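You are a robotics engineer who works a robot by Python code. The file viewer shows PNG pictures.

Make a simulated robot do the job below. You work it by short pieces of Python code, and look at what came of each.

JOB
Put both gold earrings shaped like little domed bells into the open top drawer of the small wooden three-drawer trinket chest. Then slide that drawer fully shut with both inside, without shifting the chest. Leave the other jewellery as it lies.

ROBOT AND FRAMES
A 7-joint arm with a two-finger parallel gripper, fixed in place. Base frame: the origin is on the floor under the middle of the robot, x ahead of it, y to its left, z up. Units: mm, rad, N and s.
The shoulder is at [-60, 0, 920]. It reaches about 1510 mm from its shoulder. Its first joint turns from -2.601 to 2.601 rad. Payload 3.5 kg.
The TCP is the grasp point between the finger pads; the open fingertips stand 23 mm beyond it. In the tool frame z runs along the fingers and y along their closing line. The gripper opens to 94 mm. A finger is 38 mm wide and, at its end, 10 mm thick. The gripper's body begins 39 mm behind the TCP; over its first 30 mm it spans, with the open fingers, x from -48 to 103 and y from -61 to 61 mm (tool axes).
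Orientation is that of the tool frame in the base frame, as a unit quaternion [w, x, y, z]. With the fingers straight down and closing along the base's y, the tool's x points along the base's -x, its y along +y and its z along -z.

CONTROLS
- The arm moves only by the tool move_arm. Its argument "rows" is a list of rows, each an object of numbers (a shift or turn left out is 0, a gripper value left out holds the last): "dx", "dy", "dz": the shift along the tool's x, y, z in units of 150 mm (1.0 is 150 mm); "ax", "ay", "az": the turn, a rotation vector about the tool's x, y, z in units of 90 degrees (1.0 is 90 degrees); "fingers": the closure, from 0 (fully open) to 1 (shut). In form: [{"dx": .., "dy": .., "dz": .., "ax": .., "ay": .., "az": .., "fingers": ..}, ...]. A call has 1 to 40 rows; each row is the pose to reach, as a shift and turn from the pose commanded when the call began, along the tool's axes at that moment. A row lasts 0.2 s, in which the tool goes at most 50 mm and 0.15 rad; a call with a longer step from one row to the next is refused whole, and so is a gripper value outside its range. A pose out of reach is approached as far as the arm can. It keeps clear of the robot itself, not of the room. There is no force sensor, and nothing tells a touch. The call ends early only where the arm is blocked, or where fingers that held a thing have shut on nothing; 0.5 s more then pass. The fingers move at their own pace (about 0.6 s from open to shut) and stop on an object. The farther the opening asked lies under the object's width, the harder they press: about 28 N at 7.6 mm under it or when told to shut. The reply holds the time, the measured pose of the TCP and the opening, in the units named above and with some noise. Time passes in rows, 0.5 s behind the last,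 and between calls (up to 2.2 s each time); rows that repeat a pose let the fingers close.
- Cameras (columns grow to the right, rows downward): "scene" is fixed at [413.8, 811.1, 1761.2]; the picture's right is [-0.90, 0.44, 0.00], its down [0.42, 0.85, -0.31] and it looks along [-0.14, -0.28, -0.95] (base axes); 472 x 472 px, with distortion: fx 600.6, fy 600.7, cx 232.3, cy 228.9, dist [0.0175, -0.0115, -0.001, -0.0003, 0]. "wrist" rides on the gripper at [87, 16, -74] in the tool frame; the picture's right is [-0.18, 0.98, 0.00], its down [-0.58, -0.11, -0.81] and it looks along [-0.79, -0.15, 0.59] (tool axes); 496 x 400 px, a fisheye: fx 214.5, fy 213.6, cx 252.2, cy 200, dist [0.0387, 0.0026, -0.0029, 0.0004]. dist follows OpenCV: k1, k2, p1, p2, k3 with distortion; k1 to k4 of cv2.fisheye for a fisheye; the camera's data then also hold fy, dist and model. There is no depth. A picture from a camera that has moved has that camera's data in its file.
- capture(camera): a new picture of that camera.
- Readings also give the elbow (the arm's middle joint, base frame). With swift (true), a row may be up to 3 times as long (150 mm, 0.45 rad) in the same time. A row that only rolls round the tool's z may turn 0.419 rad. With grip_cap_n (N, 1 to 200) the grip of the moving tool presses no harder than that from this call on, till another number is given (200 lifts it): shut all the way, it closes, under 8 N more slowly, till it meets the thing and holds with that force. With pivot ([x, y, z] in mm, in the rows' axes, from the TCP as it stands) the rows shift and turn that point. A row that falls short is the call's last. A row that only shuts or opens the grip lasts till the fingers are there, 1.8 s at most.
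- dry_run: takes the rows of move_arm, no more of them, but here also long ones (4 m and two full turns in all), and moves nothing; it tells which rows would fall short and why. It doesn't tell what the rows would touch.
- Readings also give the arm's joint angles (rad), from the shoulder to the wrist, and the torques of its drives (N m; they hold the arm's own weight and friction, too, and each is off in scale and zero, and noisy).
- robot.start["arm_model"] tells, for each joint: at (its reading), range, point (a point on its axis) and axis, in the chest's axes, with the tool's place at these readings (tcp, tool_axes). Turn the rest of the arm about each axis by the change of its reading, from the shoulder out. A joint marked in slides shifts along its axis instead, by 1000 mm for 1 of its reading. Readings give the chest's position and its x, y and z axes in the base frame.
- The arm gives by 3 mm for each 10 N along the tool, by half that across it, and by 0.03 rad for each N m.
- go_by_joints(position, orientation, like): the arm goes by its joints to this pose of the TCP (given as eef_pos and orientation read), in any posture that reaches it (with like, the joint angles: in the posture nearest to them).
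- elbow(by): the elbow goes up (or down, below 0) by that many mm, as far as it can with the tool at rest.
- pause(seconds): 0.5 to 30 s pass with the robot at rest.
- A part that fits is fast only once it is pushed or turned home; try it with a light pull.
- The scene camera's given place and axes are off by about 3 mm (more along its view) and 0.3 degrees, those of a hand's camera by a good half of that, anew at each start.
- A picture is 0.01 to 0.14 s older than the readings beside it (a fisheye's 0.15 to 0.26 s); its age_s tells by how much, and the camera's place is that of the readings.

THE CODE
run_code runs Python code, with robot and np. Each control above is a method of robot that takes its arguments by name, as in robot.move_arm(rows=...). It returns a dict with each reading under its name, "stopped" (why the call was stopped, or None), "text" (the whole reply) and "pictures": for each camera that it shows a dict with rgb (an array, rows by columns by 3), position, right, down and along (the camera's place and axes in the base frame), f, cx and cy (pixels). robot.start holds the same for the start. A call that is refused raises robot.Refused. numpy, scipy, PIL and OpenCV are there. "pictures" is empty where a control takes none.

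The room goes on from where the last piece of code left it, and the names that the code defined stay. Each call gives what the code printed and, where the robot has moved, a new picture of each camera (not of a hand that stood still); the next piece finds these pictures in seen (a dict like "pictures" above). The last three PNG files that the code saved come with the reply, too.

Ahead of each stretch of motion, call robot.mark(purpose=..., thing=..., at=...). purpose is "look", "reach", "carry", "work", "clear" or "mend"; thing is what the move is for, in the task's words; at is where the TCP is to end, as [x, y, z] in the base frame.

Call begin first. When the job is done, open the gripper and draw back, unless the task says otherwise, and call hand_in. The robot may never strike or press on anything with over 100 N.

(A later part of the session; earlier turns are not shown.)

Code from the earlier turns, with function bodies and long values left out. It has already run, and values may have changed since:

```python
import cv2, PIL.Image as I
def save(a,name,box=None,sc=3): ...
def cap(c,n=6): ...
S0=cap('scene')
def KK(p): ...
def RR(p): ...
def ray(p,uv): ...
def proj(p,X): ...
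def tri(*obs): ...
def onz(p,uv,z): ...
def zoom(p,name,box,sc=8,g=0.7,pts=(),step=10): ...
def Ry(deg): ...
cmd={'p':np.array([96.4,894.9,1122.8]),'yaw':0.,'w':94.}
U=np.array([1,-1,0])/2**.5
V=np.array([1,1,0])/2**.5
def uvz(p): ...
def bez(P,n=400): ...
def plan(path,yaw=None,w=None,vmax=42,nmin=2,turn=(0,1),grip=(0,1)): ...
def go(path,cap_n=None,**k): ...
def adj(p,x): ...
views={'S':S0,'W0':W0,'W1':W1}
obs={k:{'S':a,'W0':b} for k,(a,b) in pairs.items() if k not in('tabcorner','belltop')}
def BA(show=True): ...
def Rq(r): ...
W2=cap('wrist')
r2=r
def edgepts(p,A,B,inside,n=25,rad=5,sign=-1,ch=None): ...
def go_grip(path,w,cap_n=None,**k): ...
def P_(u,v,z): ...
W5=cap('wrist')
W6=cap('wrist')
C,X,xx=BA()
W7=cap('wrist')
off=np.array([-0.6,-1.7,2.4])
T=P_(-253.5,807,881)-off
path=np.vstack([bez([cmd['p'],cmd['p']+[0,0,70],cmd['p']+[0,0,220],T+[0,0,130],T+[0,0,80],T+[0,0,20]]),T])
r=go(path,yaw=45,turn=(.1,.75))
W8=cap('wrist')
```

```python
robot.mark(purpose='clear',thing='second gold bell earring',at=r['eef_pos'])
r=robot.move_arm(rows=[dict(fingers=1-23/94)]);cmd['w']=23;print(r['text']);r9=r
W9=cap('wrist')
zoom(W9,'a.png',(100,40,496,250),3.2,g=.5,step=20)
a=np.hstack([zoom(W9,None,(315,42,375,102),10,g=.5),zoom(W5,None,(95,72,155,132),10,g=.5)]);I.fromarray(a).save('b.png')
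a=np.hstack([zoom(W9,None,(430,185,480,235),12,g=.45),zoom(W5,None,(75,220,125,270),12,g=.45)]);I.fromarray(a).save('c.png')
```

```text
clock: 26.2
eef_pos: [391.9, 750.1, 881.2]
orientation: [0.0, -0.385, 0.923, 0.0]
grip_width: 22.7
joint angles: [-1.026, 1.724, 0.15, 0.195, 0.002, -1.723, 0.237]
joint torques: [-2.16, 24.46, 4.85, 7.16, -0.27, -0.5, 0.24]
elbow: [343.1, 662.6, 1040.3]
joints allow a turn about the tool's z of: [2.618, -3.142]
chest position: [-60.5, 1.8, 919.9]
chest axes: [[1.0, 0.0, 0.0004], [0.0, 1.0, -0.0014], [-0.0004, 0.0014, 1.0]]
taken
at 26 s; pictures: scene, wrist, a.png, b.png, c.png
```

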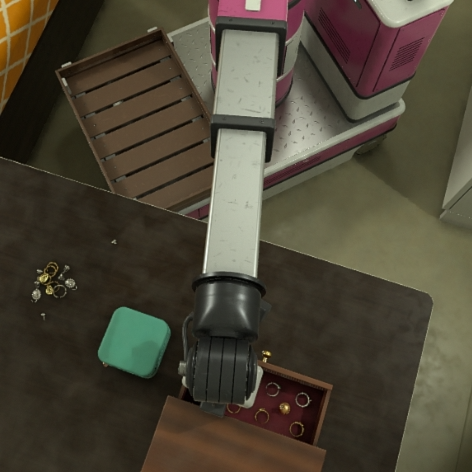

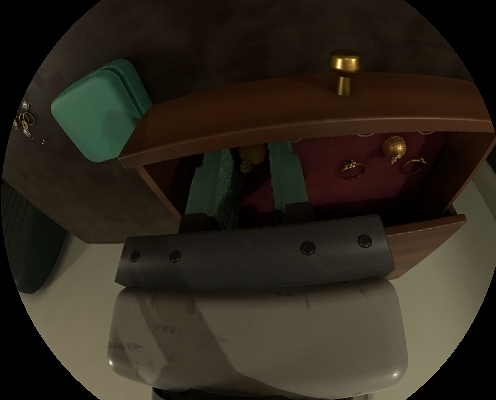

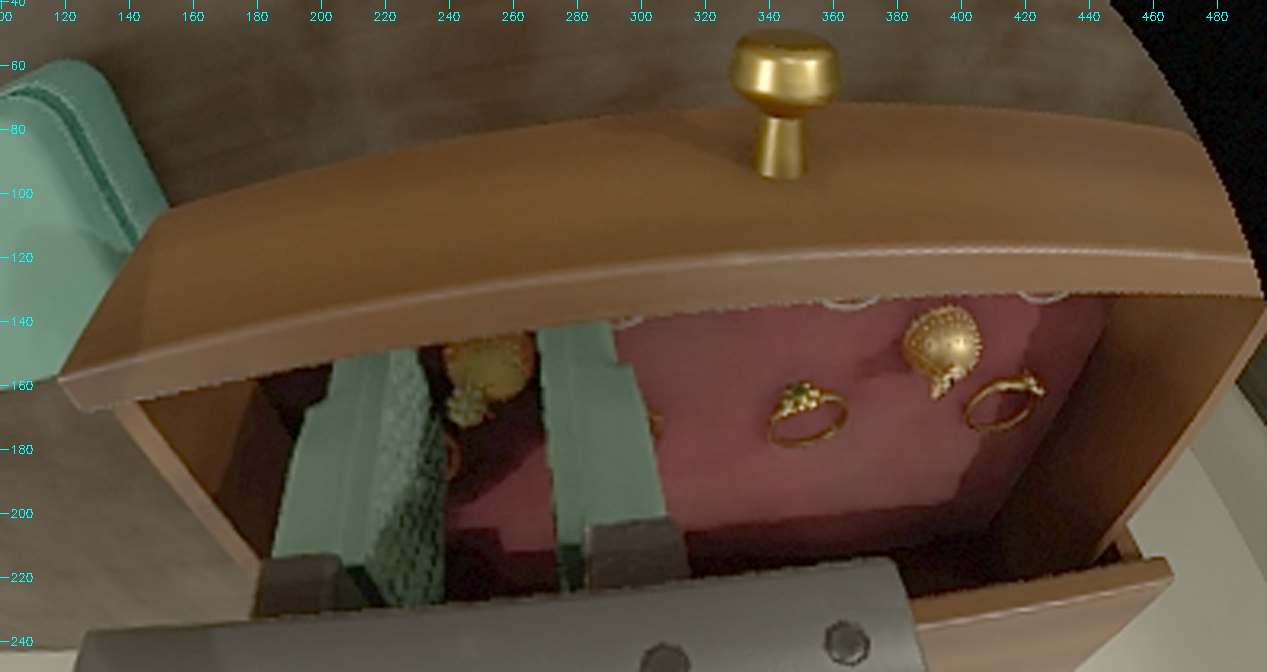

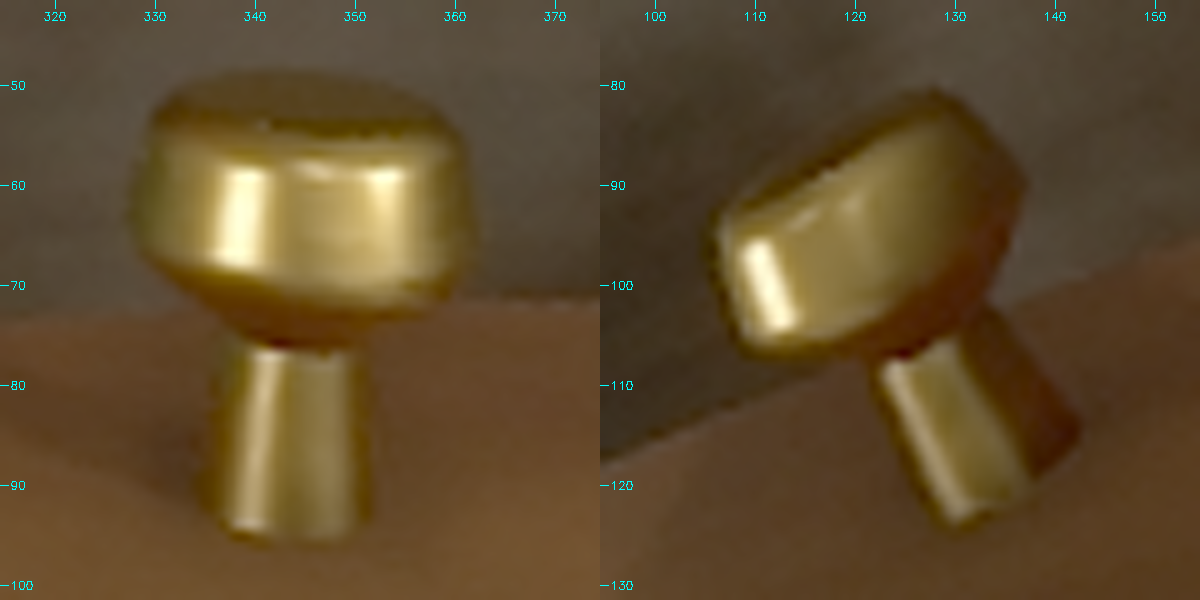

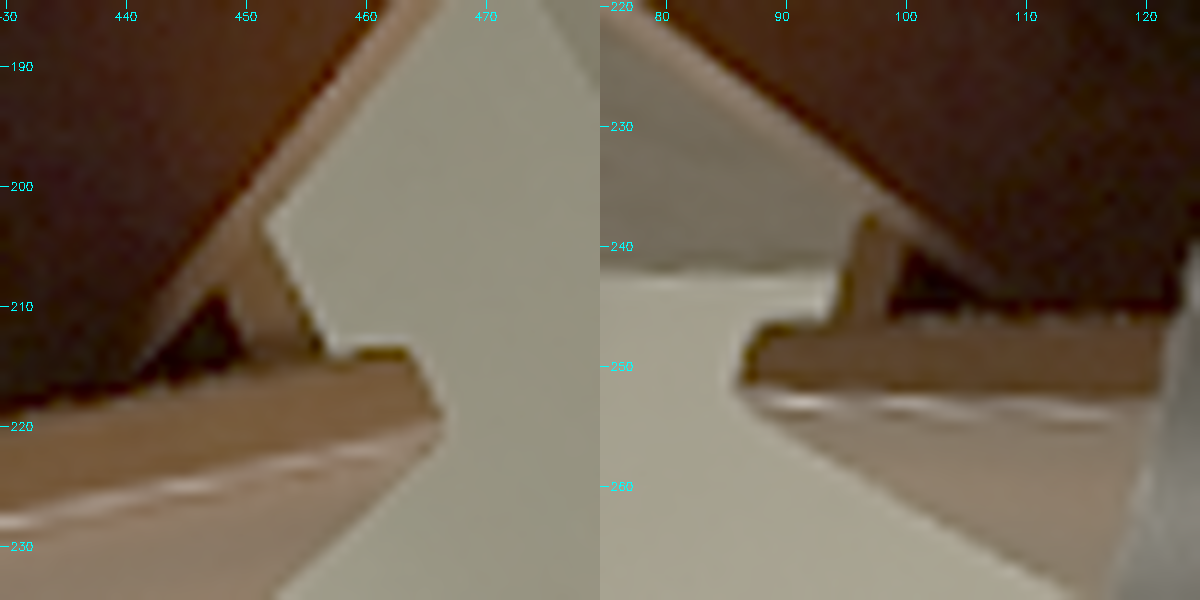

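```python
views['W5']=W5;views['W9']=W9
obs['knob']['W9']=(344.8,62);obs['knob']['W5']=(121,94.5)
obs['knobface']={'W9':(344.8,53),'W5':(117.8,87.3)}
obs['drFR']['W9']=(117.5,158.3);obs['topL']['W9']=(466.7,219.5);obs['topR']['W5']=(85.5,252.3)
C,X,xx=BA()
kf=uvz(X['knobface'])
off=np.array([-0.3,-1.5,2.4])
T=P_(kf[0],kf[1]-19-11,883)-off
path=bez([cmd['p'],cmd['p']+[0,0,45],cmd['p']+[0,0,75],T+P_(0,-8,70),T+P_(0,-10,35),T])
print([uvz(p).tolist() for p in path[::20]])
robot.mark(purpose='reach',thing='knob of the open top drawer',at=(T+off).round().tolist())
r=go(path,w=0,grip=(.3,.8),vmax=34);r10=r
print(uvz(np.array(r['eef_pos'])))
W10=cap('wrist');S10=cap('scene')
zoom(W10,'a.png',(80,60,430,260),3.5,g=.5,step=20)
zoom(S10,'b.png',(135,330,345,472),6);
```

```text
[ 1.6183e+00 -7.6900e-02 -1.6009e+00  1.7000e-03  4.2000e-03  4.0000e-04
  2.4090e-01 -6.7440e-01 -5.9040e-01 -1.5000e-03  2.8000e-03  6.0000e-04]
bell [126.8 674.1 744.3] [-387.   566.3  744.3] [1.1 1.1 1.6] [0.2, 0.2, 0.4, 0.2]
knob [317.8 742.4 871. ] [-300.3  749.7  871. ] [0.9 1.  1.4] [0.5, 0.9, 0.6, 0.0, 0.2]
drFL [256.8 823.5 892.1] [-400.7  763.9  892.1] [1.  1.  1.7] [0.1, 0.5, 0.2]
drFR [399.7 681.8 890.7] [-199.4  764.7  890.7] [1.1 1.  1.6] [0.6, 1.4, 0.5, 0.3]
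topL [308.2 893.4 900.4] [-413.8  849.7  900.4] [0.9 1.  1.5] [0.2, 0.4, 0.1, 0.2]
topR [469.7 733.3 900. ] [-186.4  850.6  900. ] [1.1 1.  1.5] [0.2, 0.4, 0.5, 0.5]
bell2 [459.9 458.1 743.2] [  1.3 649.2 743.2] [1.  1.2 1.6] [0.2, 0.3, 0.3, 0.2]
stud [457.3 437.5 741.5] [ 14.  632.7 741.5] [1.  1.2 1.6] [0.5, 0.4, 0.3, 0.1]
stud2 [615.2 505.  742.6] [ 77.9 792.1 742.6] [1.2 1.3 1.7] [0.8, 0.4, 0.7, 0.1]
oval1 [553.9 472.2 741.1] [ 57.8 725.6 741.1] [1.1 1.2 1.7] [0.0, 0.4, 0.5, 0.1]
oval2 [612.9 464.7 741.2] [104.8 762.  741.2] [1.2 1.2 1.7] [0.1, 0.3, 0.1]
post [130.9 666.1 750.1] [-378.5  563.6  750.1] [2.2 1.5 3.3] [0.1, 0.1]
belltop [129.1 670.4 756.8] [-382.8  565.4  756.8] [1.2 1.2 1.8] [0.2, 0.2, 0.3]
f1 [299.9 822.2 853.6] [-369.4  793.4  853.6] [1.  1.1 2.3] [0.1, 0.0]
f2 [332.4 789.8 854.1] [-323.5  793.5  854.1] [1.1 1.  2.1] [0.2, 0.1]
f3 [365.  757.2 853.6] [-277.4  793.5  853.6] [1.1 1.  1.9] [0.1, 0.1]
f4 [397.9 724.8 853.2] [-231.2  793.9  853.2] [1.1 1.1 1.8] [0.0, 0.0]
b1 [327.8 850.8 853.4] [-369.8  833.4  853.4] [1.  1.1 2. ] [0.1, 0.0]
b2 [360.6 817.8 853.6] [-323.3  833.3  853.6] [1.1 1.  1.9] [0.0, 0.0]
b3 [393.6 785.4 852.5] [-277.   833.7  852.5] [1.1 1.  1.8] [0.1, 0.1]
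b4 [426.4 752.6 853.3] [-230.7  833.7  853.3] [1.1 1.  1.8] [0.3, 0.2]
knobface [315.1 739.9 870.4] [-300.3  746.   870.4] [1.  1.  1.5] [0.0, 0.0]
[[-254.3, 808.6, 878.6], [-254.3, 808.5, 889.5], [-254.7, 807.8, 899.5], [-255.5, 806.0, 908.5], [-257.0, 802.8, 916.4], [-259.2, 798.3, 923.1], [-262.0, 792.3, 928.6], [-265.4, 785.1, 932.8], [-269.2, 776.8, 935.7], [-273.4, 767.9, 937.2], [-277.8, 758.7, 937.4], [-282.2, 749.4, 936.3], [-286.4, 740.7, 933.9], [-290.2, 732.7, 930.3], [-293.6, 725.9, 925.5], [-296.4, 720.5, 919.7], [-298.5, 716.7, 913.0], [-299.9, 714.6, 905.5], [-300.8, 714.2, 897.4], [-301.1, 715.2, 888.9]]
9 rows; cmd {'p': array([294.24428894, 720.13262172, 880.6       ]), 'yaw': 45, 'w': 0}
clock: 28.5
eef_pos: [294.3, 718.4, 882.9]
orientation: [0.0, -0.384, 0.923, -0.001]
grip_width: 0.2
joint angles: [-1.114, 1.738, 0.113, 0.159, -0.002, -1.738, 0.325]
joint torques: [-2.16, 22.82, 5.59, 6.55, -0.23, -0.49, 0.3]
elbow: [250.7, 632.3, 1037.5]
joints allow a turn about the tool's z of: [2.618, -3.316]
chest position: [-60.5, 1.8, 919.9]
chest axes: [[1.0, 0.0001, 0.0005], [-0.0001, 1.0, -0.0014], [-0.0005, 0.0014, 1.0]]
[-299.9  716.1  882.9]
taken
taken
at 28 s; pictures: scene, wrist, a.png, b.png
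```

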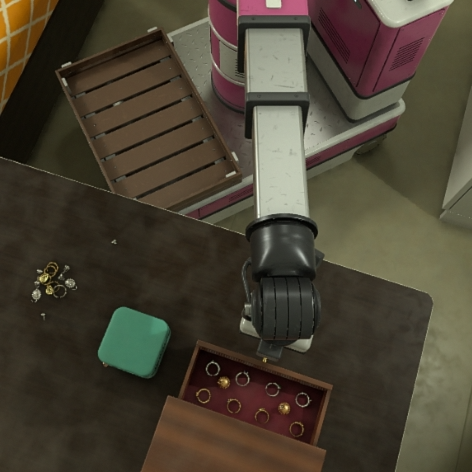

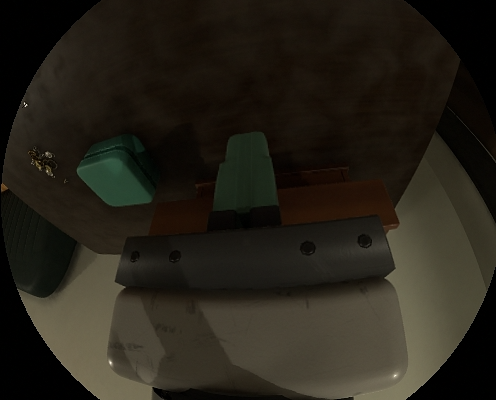

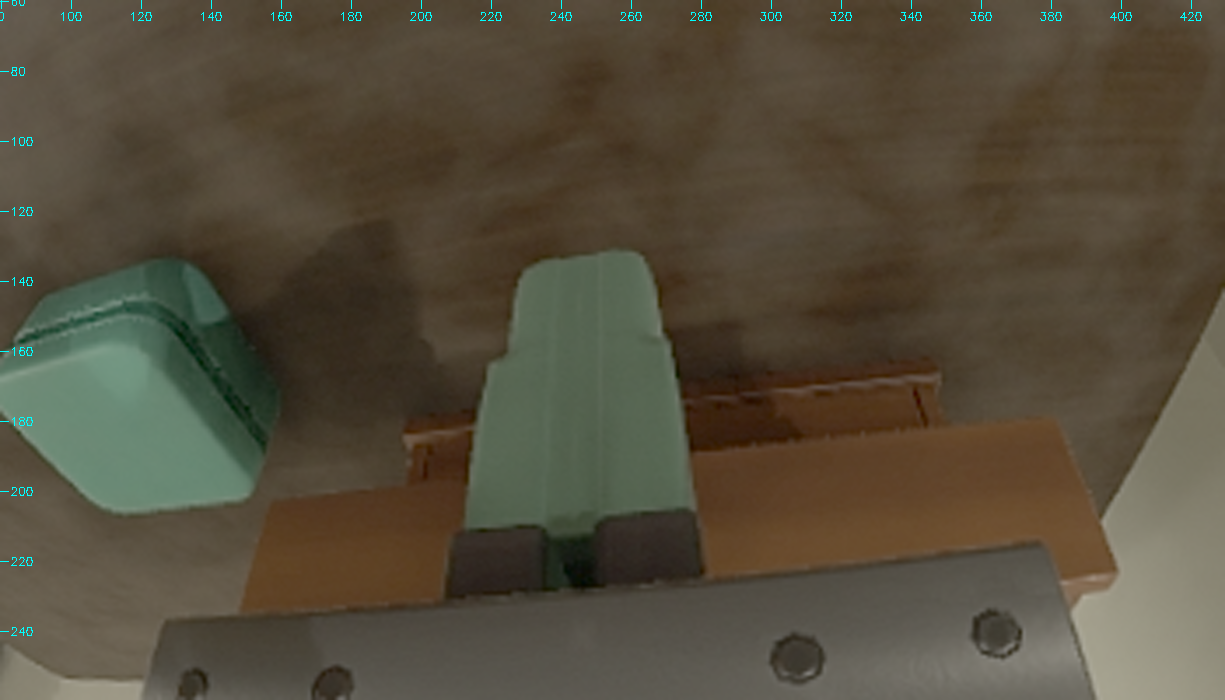

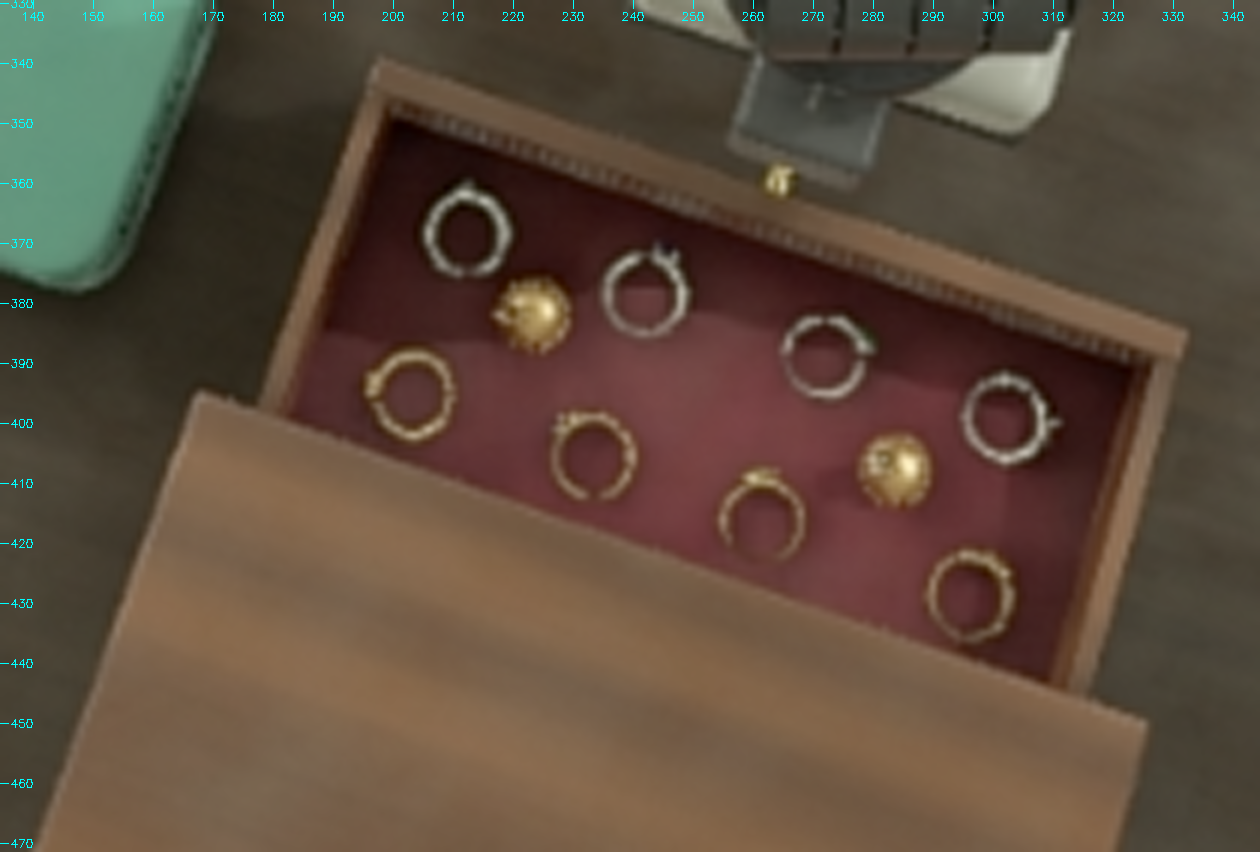

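```python
robot.mark(purpose='work',thing='slide the top drawer shut',at=P_(-300.3,816.5,883).round().tolist())
T=P_(-300.5,808.5,883)-off
r=go([cmd['p'],T],vmax=12);r11=r
print(uvz(np.array(r['eef_pos'])))
W11=cap('wrist');S11=cap('scene')
zoom(W11,'a.png',(120,100,430,260),4,g=.5,step=20)
zoom(S11,'b.png',(135,330,345,472),6)
zoom(W11,'c.png',(335,135,425,245),9,g=.5);
```

```text
12 rows; cmd {'p': array([359.51024484, 785.68142034, 880.6       ]), 'yaw': 45, 'w': 0}
clock: 31.2
eef_pos: [359.2, 783.3, 883.7]
orientation: [0.0, -0.384, 0.923, -0.001]
grip_width: 0.2
joint angles: [-1.079, 1.724, 0.159, 0.201, -0.002, -1.724, 0.29]
joint torques: [-2.29, 25.43, 5.09, 6.73, -0.32, -0.43, 0.19]
elbow: [315.0, 698.2, 1040.9]
joints allow a turn about the tool's z of: [2.618, -3.142]
chest position: [-60.5, 1.9, 919.9]
chest axes: [[1.0, 0.0, 0.0004], [0.0, 1.0, -0.0015], [-0.0004, 0.0015, 1.0]]
[-299.9  807.9  883.7]
taken
taken
at 31 s; pictures: scene, wrist, a.png, b.png, c.png
```

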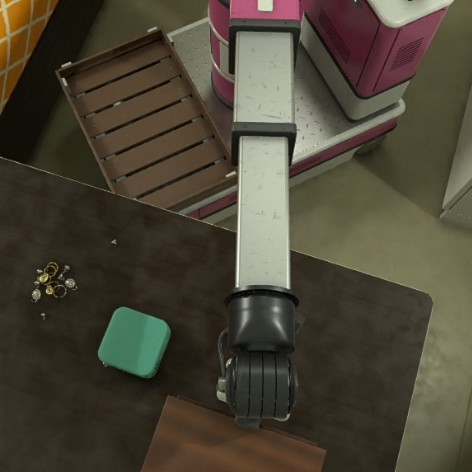

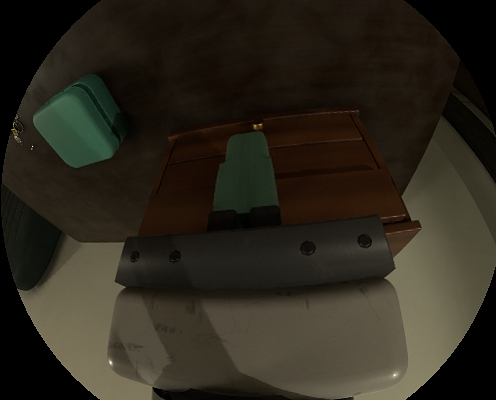

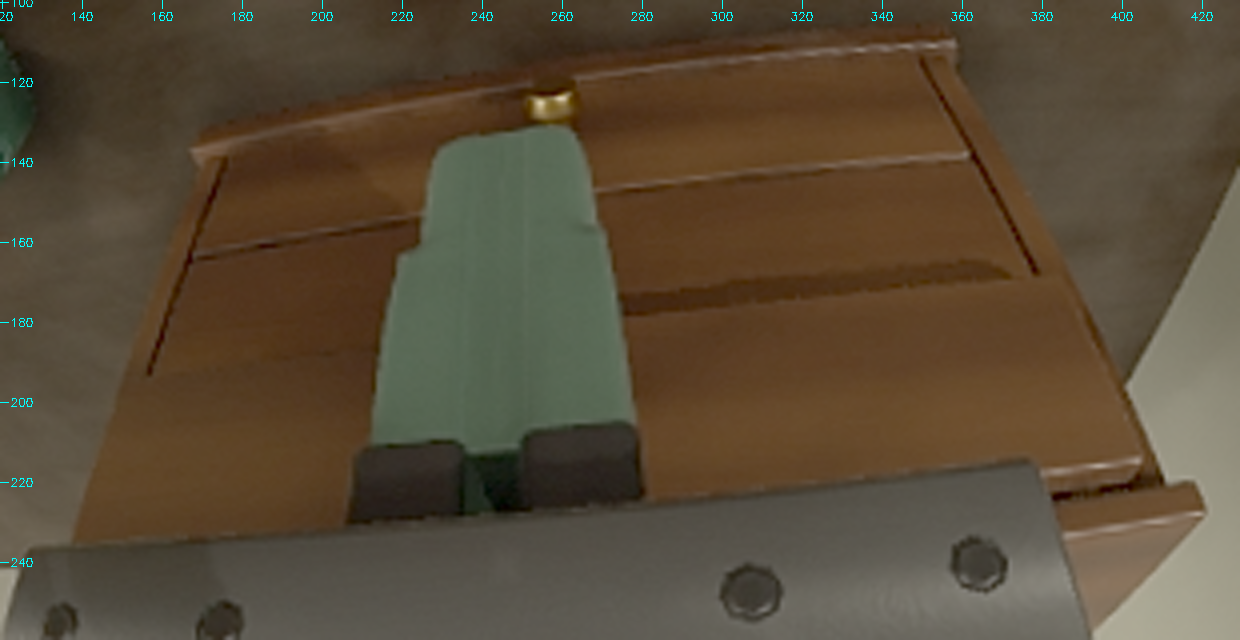

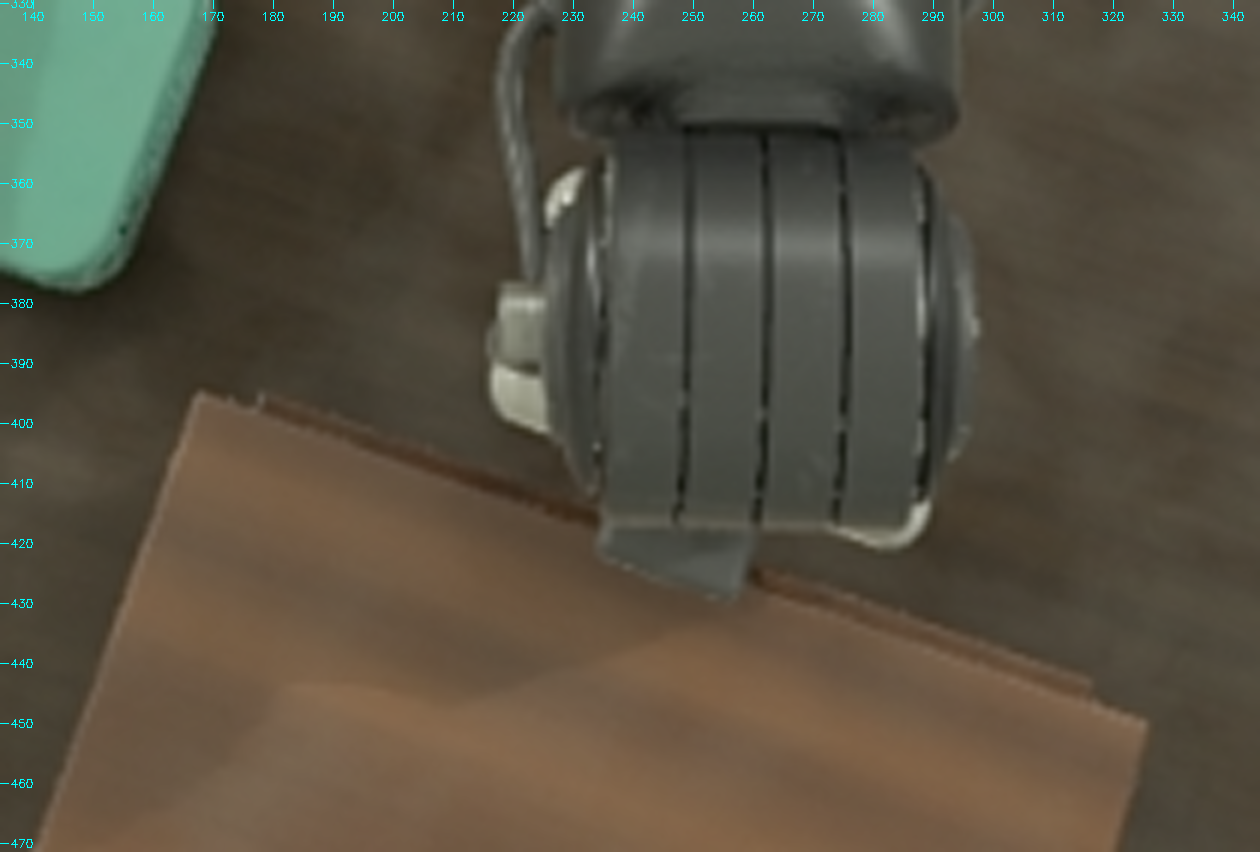

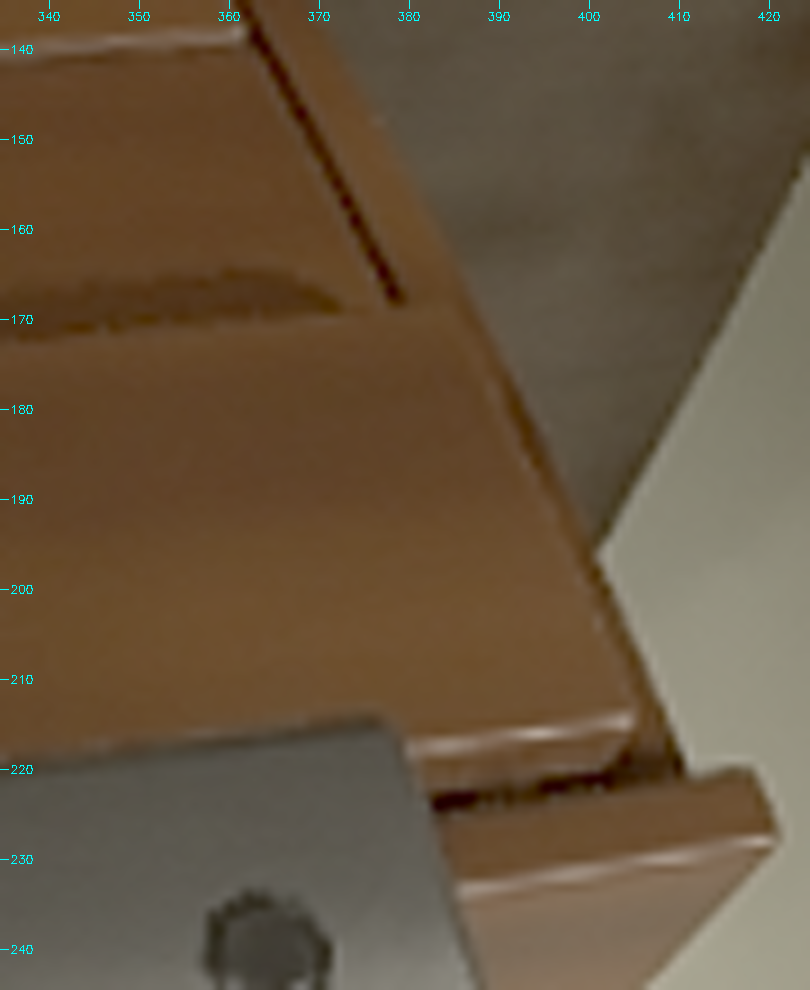

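```python
def onu(p,uv,u):
    o,d=ray(p,uv);return uvz(o+d*(u-o@U)/(d@U))
c11=adj(W11,xx[6:12])
for n,q,u in [('top drawer',(405.3,214),-400.7),('top drawer low',(384.6,168.3),-400.7),('low',(361.8,138.3),-400.7),('gap',(378.7,168),-401.2),('gap',(362.7,138.3),-401.2),('gap',(350.2,114.3),-401.2),('topL',(421.3,227.5),-413.8),('gapR',(156.8,192.8),-199),('gapR',(175.7,139),-199)]: print(n,onu(c11,q,u))
print(uvz(onz(C['S'],(316.6,442.9),891)),uvz(onz(C['S'],(177.8,394.8),891)))
def chestshift(S):
    out=[]
    for A,B,ins in [(P_(-413.8,855,900),P_(-413.8,872,900),U),(P_(-186.4,856,900),P_(-186.4,950,900),-U),(P_(-410,850,900),P_(-405,850,900),V),(P_(-195,850,900),P_(-190,850,900),V)]:
        e=[]
        for im in (S0,S):
            c=dict(C['S']);c['rgb']=im['rgb']
            pts=edgepts(c,A,B,ins,rad=3,sign=1,ch=[1,-.5,-.5])
            e.append(np.mean([(lambda o,d:(o+d*(900-o[2])/d[2])@ins)(*ray(c,q)) for q in pts]))
        out.append(round(float(e[1]-e[0]),2))
    return out
print(chestshift(S10),chestshift(S11))
```

```text
top drawer [-400.7  843.9  891.8]
top drawer low [-400.7  843.7  848.9]
low [-400.7  853.9  798.2]
gap [-401.2  852.4  840.4]
gap [-401.2  853.2  799.1]
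gap [-401.2  850.7  759.3]
topL [-413.8  850.1  901.1]
gapR [-199.   854.8  837.3]
gapR [-199.   853.7  755.5]
[-400.7  845.2  891. ] [-199.1  846.   891. ]
[-0.23, 0.22, -0.06, -0.25] [-0.3, 0.08, -0.09, 0.04]
at 31 s; pictures: none, as the robot has not moved
```

```python
r=go([cmd['p'],cmd['p']+9.7*V],nmin=4);r12=r
print(uvz(np.array(r['eef_pos'])))
W12=cap('wrist');S12=cap('scene')
print(chestshift(S12))
zoom(W12,'a.png',(120,100,430,260),4,g=.5,step=20)
zoom(S12,'b.png',(135,330,345,472),6)
zoom(W12,'c.png',(335,120,435,235),9,g=.5);
```

```text
4 rows; cmd {'p': array([366.36918062, 792.54035611, 880.6       ]), 'yaw': 45, 'w': 0}
clock: 32.2
eef_pos: [366.3, 790.5, 883.2]
orientation: [-0.001, -0.384, 0.923, -0.001]
grip_width: 0.2
joint angles: [-1.075, 1.723, 0.162, 0.206, -0.002, -1.723, 0.288]
joint torques: [-0.33, 25.12, 7.58, 9.75, -0.54, 0.04, 0.26]
elbow: [319.2, 699.2, 1043.5]
joints allow a turn about the tool's z of: [2.618, -3.142]
chest position: [-60.6, 1.8, 919.9]
chest axes: [[1.0, 0.0, 0.0005], [0.0, 1.0, -0.0015], [-0.0005, 0.0015, 1.0]]
[-300.   818.   883.2]
taken
taken
[-0.29, 0.05, -0.09, -0.05]
at 32 s; pictures: scene, wrist, a.png, b.png, c.png
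```

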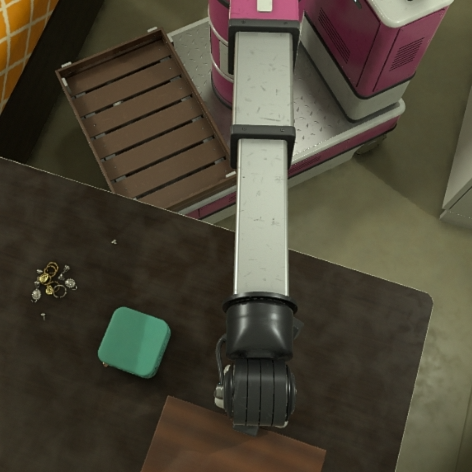

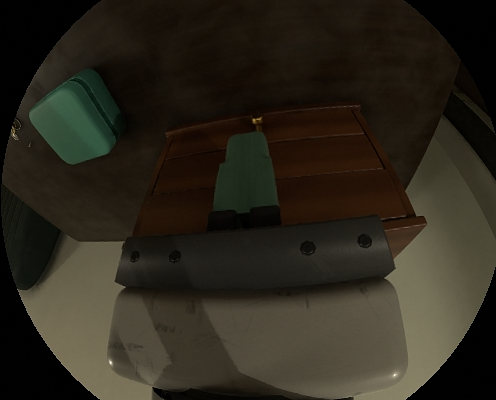

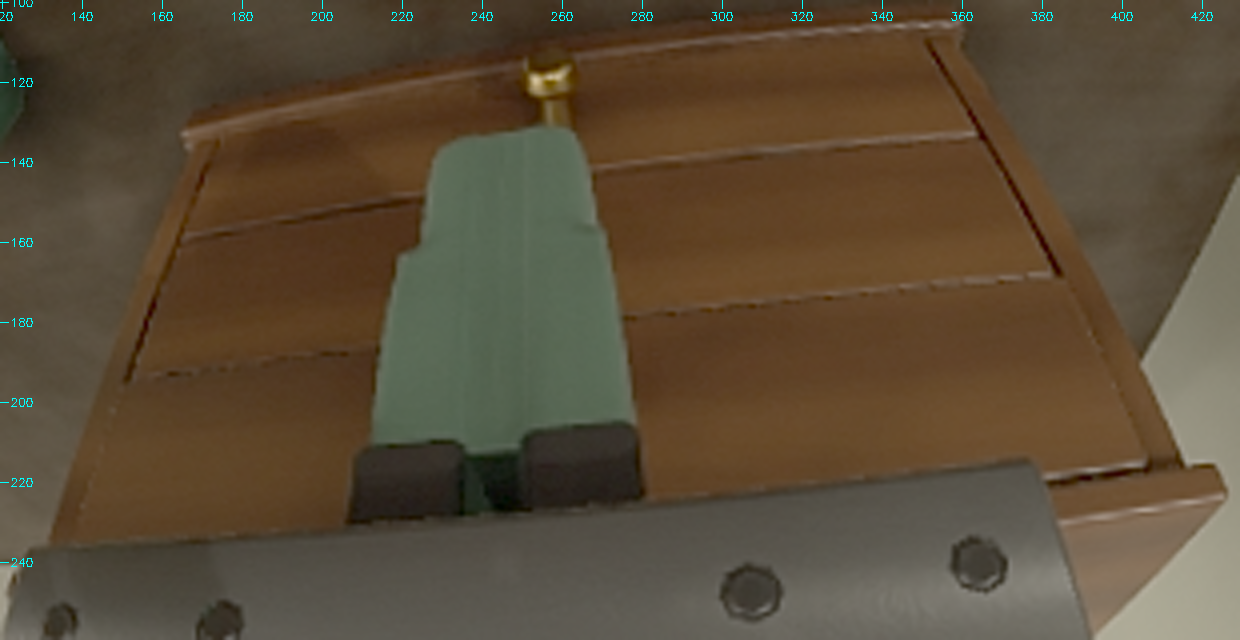

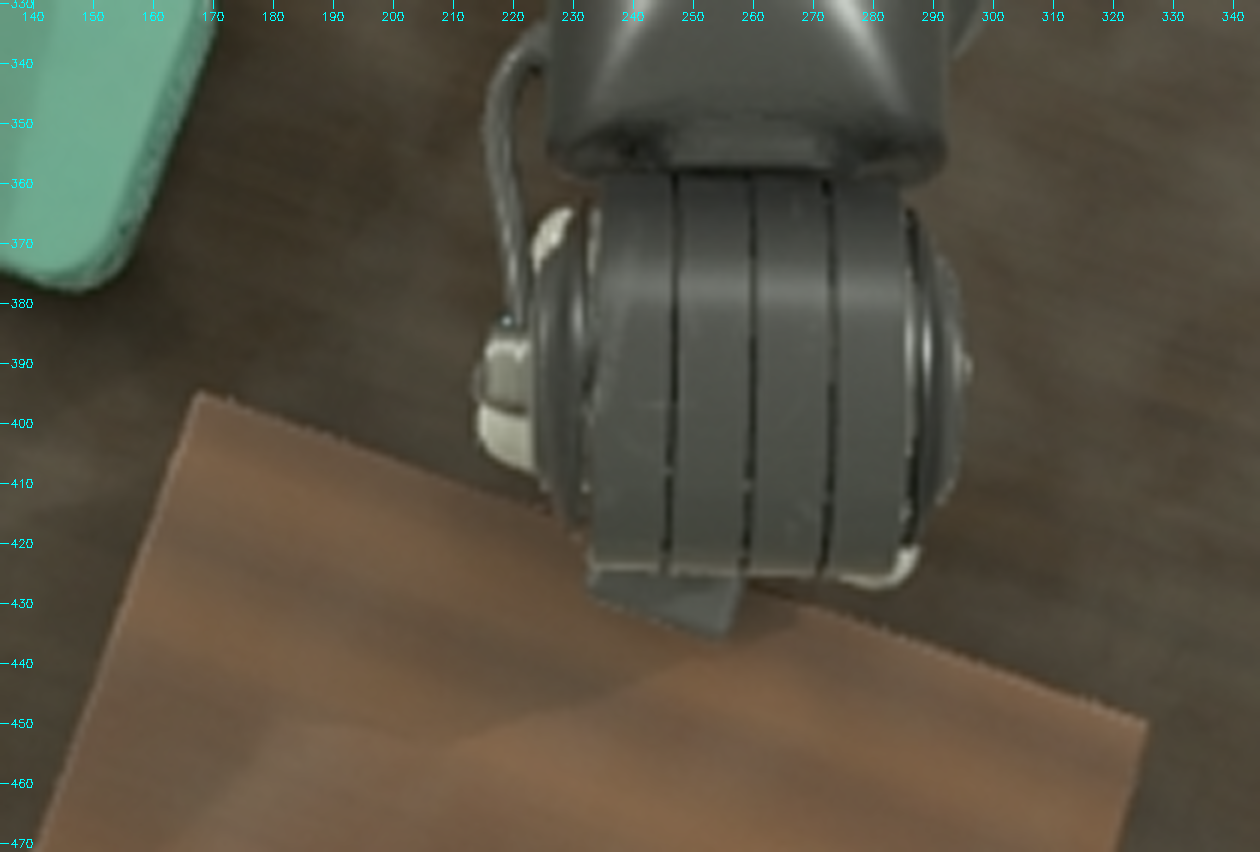

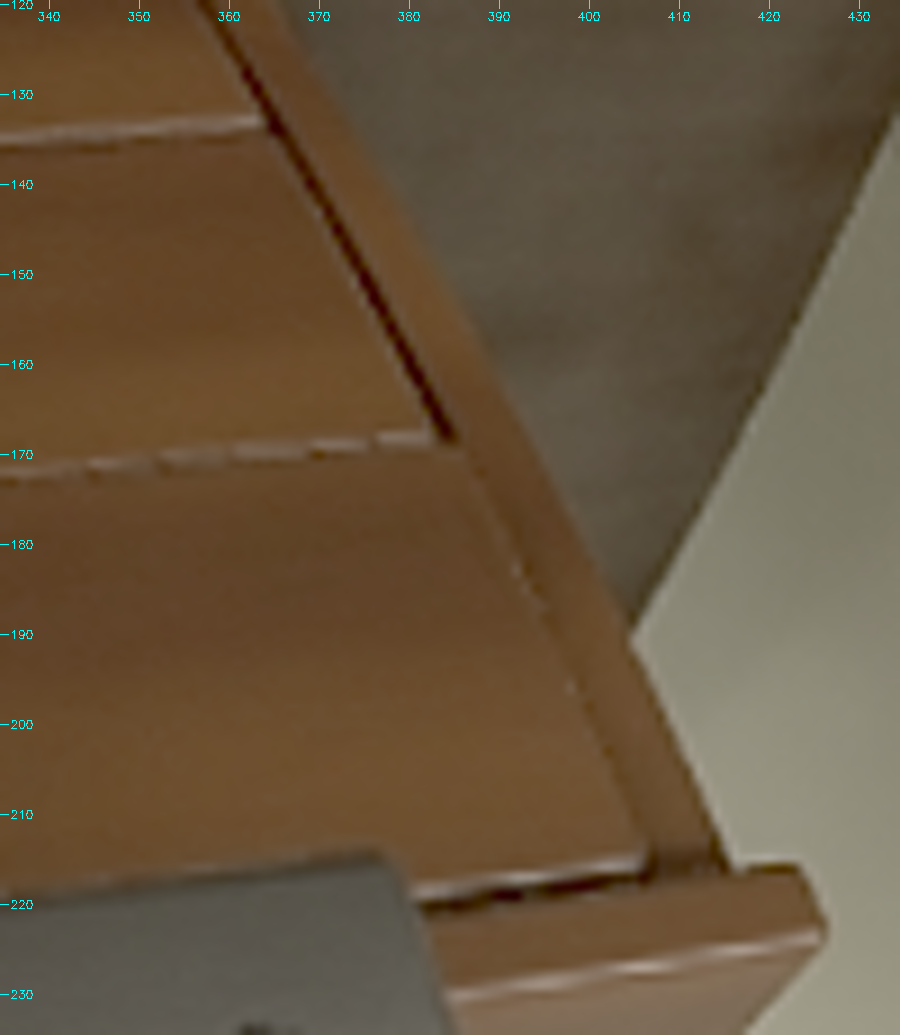

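```python
c12=adj(W12,xx[6:12])
for n,q,u in [('top drawer',(406.8,215),-400.7),('top drawer low',(385.8,170),-400.7),('top mid',(398.3,196),-400.7),('low',(364.1,133),-400.7),('low',(383,168),-400.7),('topL',(426.5,223.3),-413.8)]: print(n,onu(c12,q,u))
a=np.hstack([zoom(W12,None,(130,170,175,215),13,g=.45,step=5),zoom(W12,None,(362,148,407,193),13,g=.45,step=5)]);I.fromarray(a).save('a.png')
```

```text
top drawer [-400.7  855.   892.3]
top drawer low [-400.7  855.6  849.2]
top mid [-400.7  855.4  875.5]
low [-400.7  857.9  797.6]
low [-400.7  858.   844.7]
topL [-413.8  854.6  901.2]
at 32 s; pictures: a.png
```

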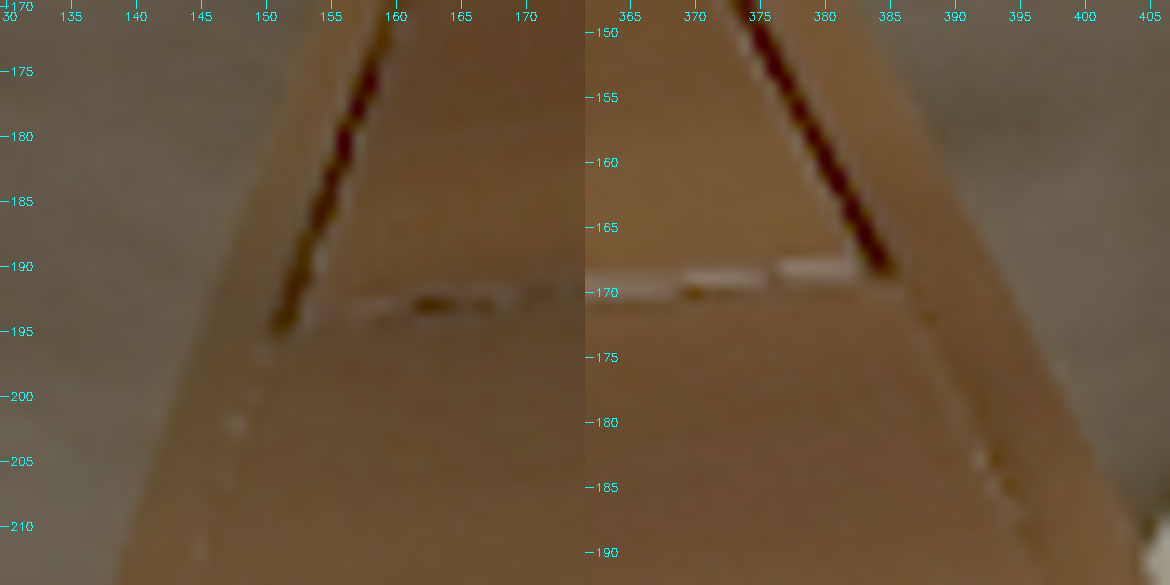

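```python
W13=cap('wrist');S13=cap('scene')
print(W12['position'],W13['position'],chestshift(S13))
zoom(W13,'a.png',(120,100,430,260),4,g=.5,step=20)
zoom(W13,'c.png',(335,120,435,235),9,g=.5);
```

```text
taken
taken
[294.9 740.1 957.6] [294.9 740.1 957.6] [-0.35, 0.03, -0.09, 0.06]
at 32 s; pictures: a.png, c.png
```

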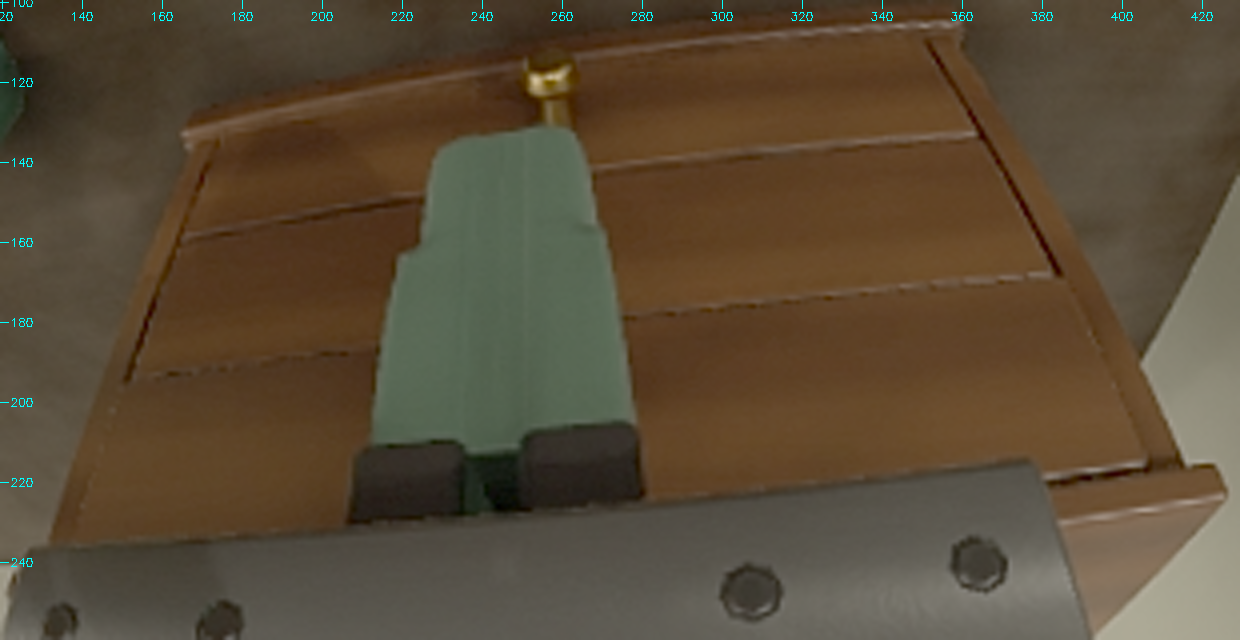

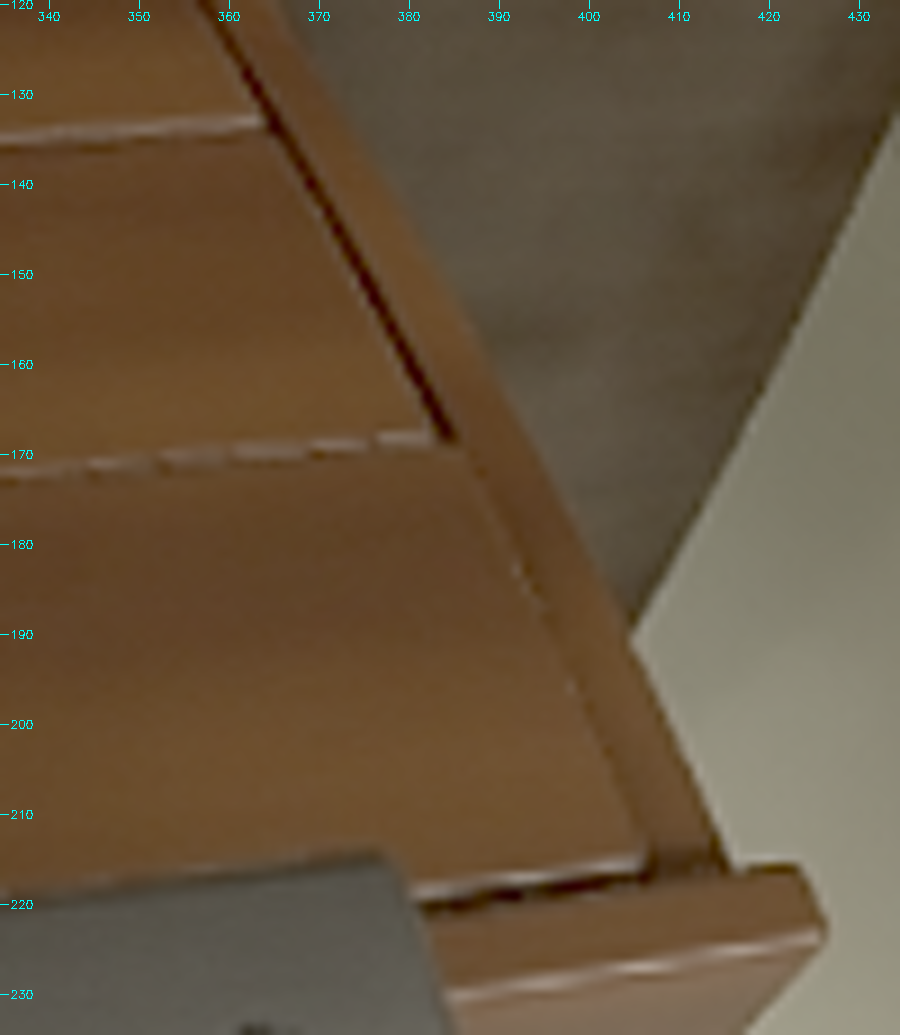

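```python
r=robot.pause(seconds=0.5);print(r['text'],uvz(np.array(r['eef_pos'])))
W13=cap('wrist');S13=cap('scene')
print(chestshift(S13))
zoom(W13,'a.png',(120,100,430,260),4,g=.5,step=20)
zoom(W13,'c.png',(335,120,435,235),9,g=.5);
```

```text
clock: 32.7
eef_pos: [366.3, 790.5, 883.2]
orientation: [0.0, -0.384, 0.923, -0.001]
grip_width: 0.2
joint angles: [-1.075, 1.723, 0.162, 0.206, -0.002, -1.723, 0.286]
joint torques: [-0.72, 25.35, 6.58, 9.08, -0.49, -0.12, 0.26]
elbow: [319.2, 699.2, 1043.5]
chest position: [-60.6, 1.8, 919.9]
chest axes: [[1.0, 0.0, 0.0005], [0.0, 1.0, -0.0014], [-0.0005, 0.0014, 1.0]] [-300.   818.   883.2]
taken
taken
[-0.29, 0.03, -0.09, -0.1]
at 33 s; pictures: scene, wrist, a.png, c.png
```

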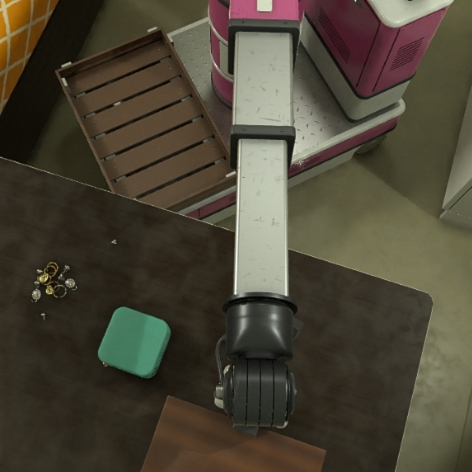

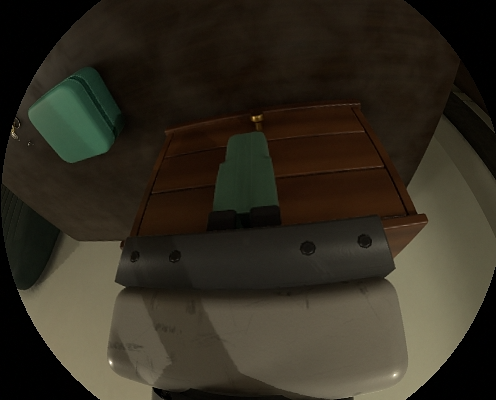

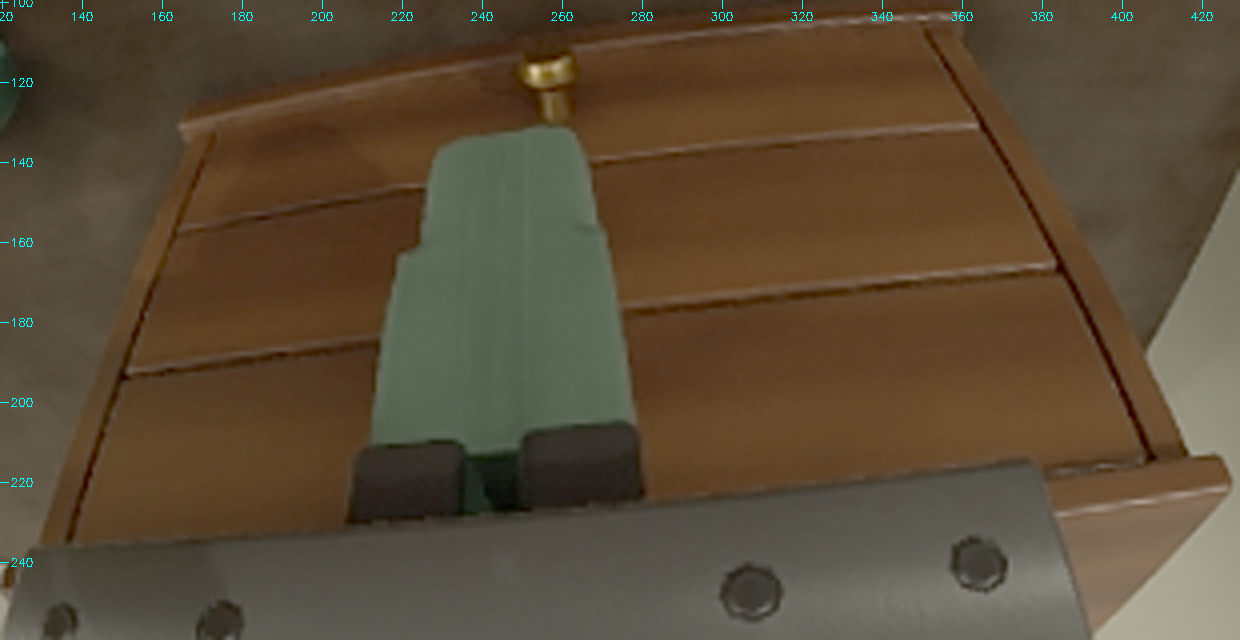

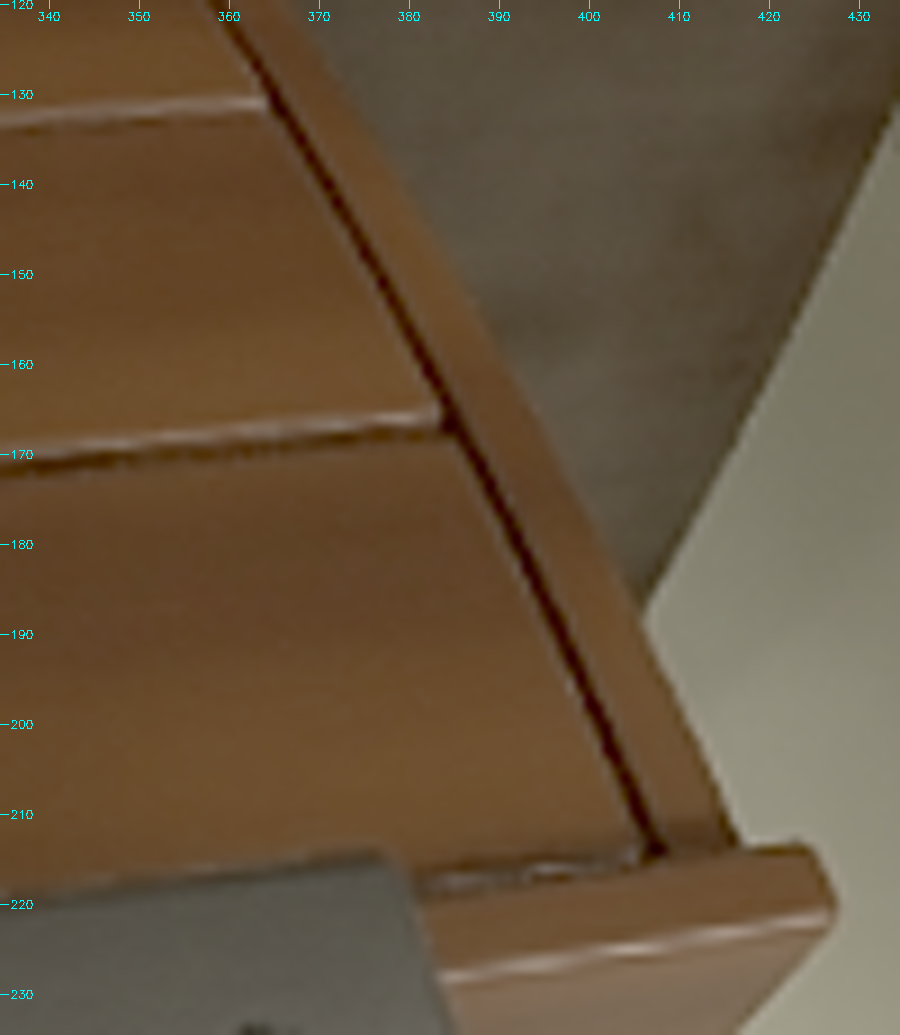

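```python
T=cmd['p']+P_(0,-75,90)
robot.mark(purpose='clear',thing='the shut top drawer',at=(T+off).round().tolist())
r=go(bez([cmd['p'],cmd['p']-50*V,T]),w=94,grip=(.15,.85),vmax=30)
WF=cap('wrist');SF=cap('scene')
print(chestshift(SF))
zoom(WF,'a.png',(150,105,410,245),4.5,g=.5,step=20)
I.fromarray(np.hstack([zoom(S0,None,(20,225,190,390),3.6,step=20),zoom(SF,None,(20,225,190,390),3.6,step=20)])).save('b.png')
```

```text
7 rows; cmd {'p': array([313.33617203, 739.50734752, 970.6       ]), 'yaw': 45, 'w': 94}
clock: 34.4
eef_pos: [313.1, 738.9, 972.1]
orientation: [-0.001, -0.385, 0.923, -0.001]
grip_width: 94.0
joint angles: [-1.101, 1.838, 0.138, 0.18, 0.0, -1.838, 0.312]
joint torques: [-1.86, 23.21, 9.26, 10.57, -0.21, -0.54, 0.22]
elbow: [271.4, 652.1, 1119.8]
joints allow a turn about the tool's z of: [2.618, -3.316]
chest position: [-60.5, 1.8, 919.9]
chest axes: [[1.0, 0.0, 0.0005], [0.0, 1.0, -0.0014], [-0.0005, 0.0014, 1.0]]
taken
taken
[-0.21, 0.15, -0.09, 0.05]
at 34 s; pictures: scene, wrist, a.png, b.png
```

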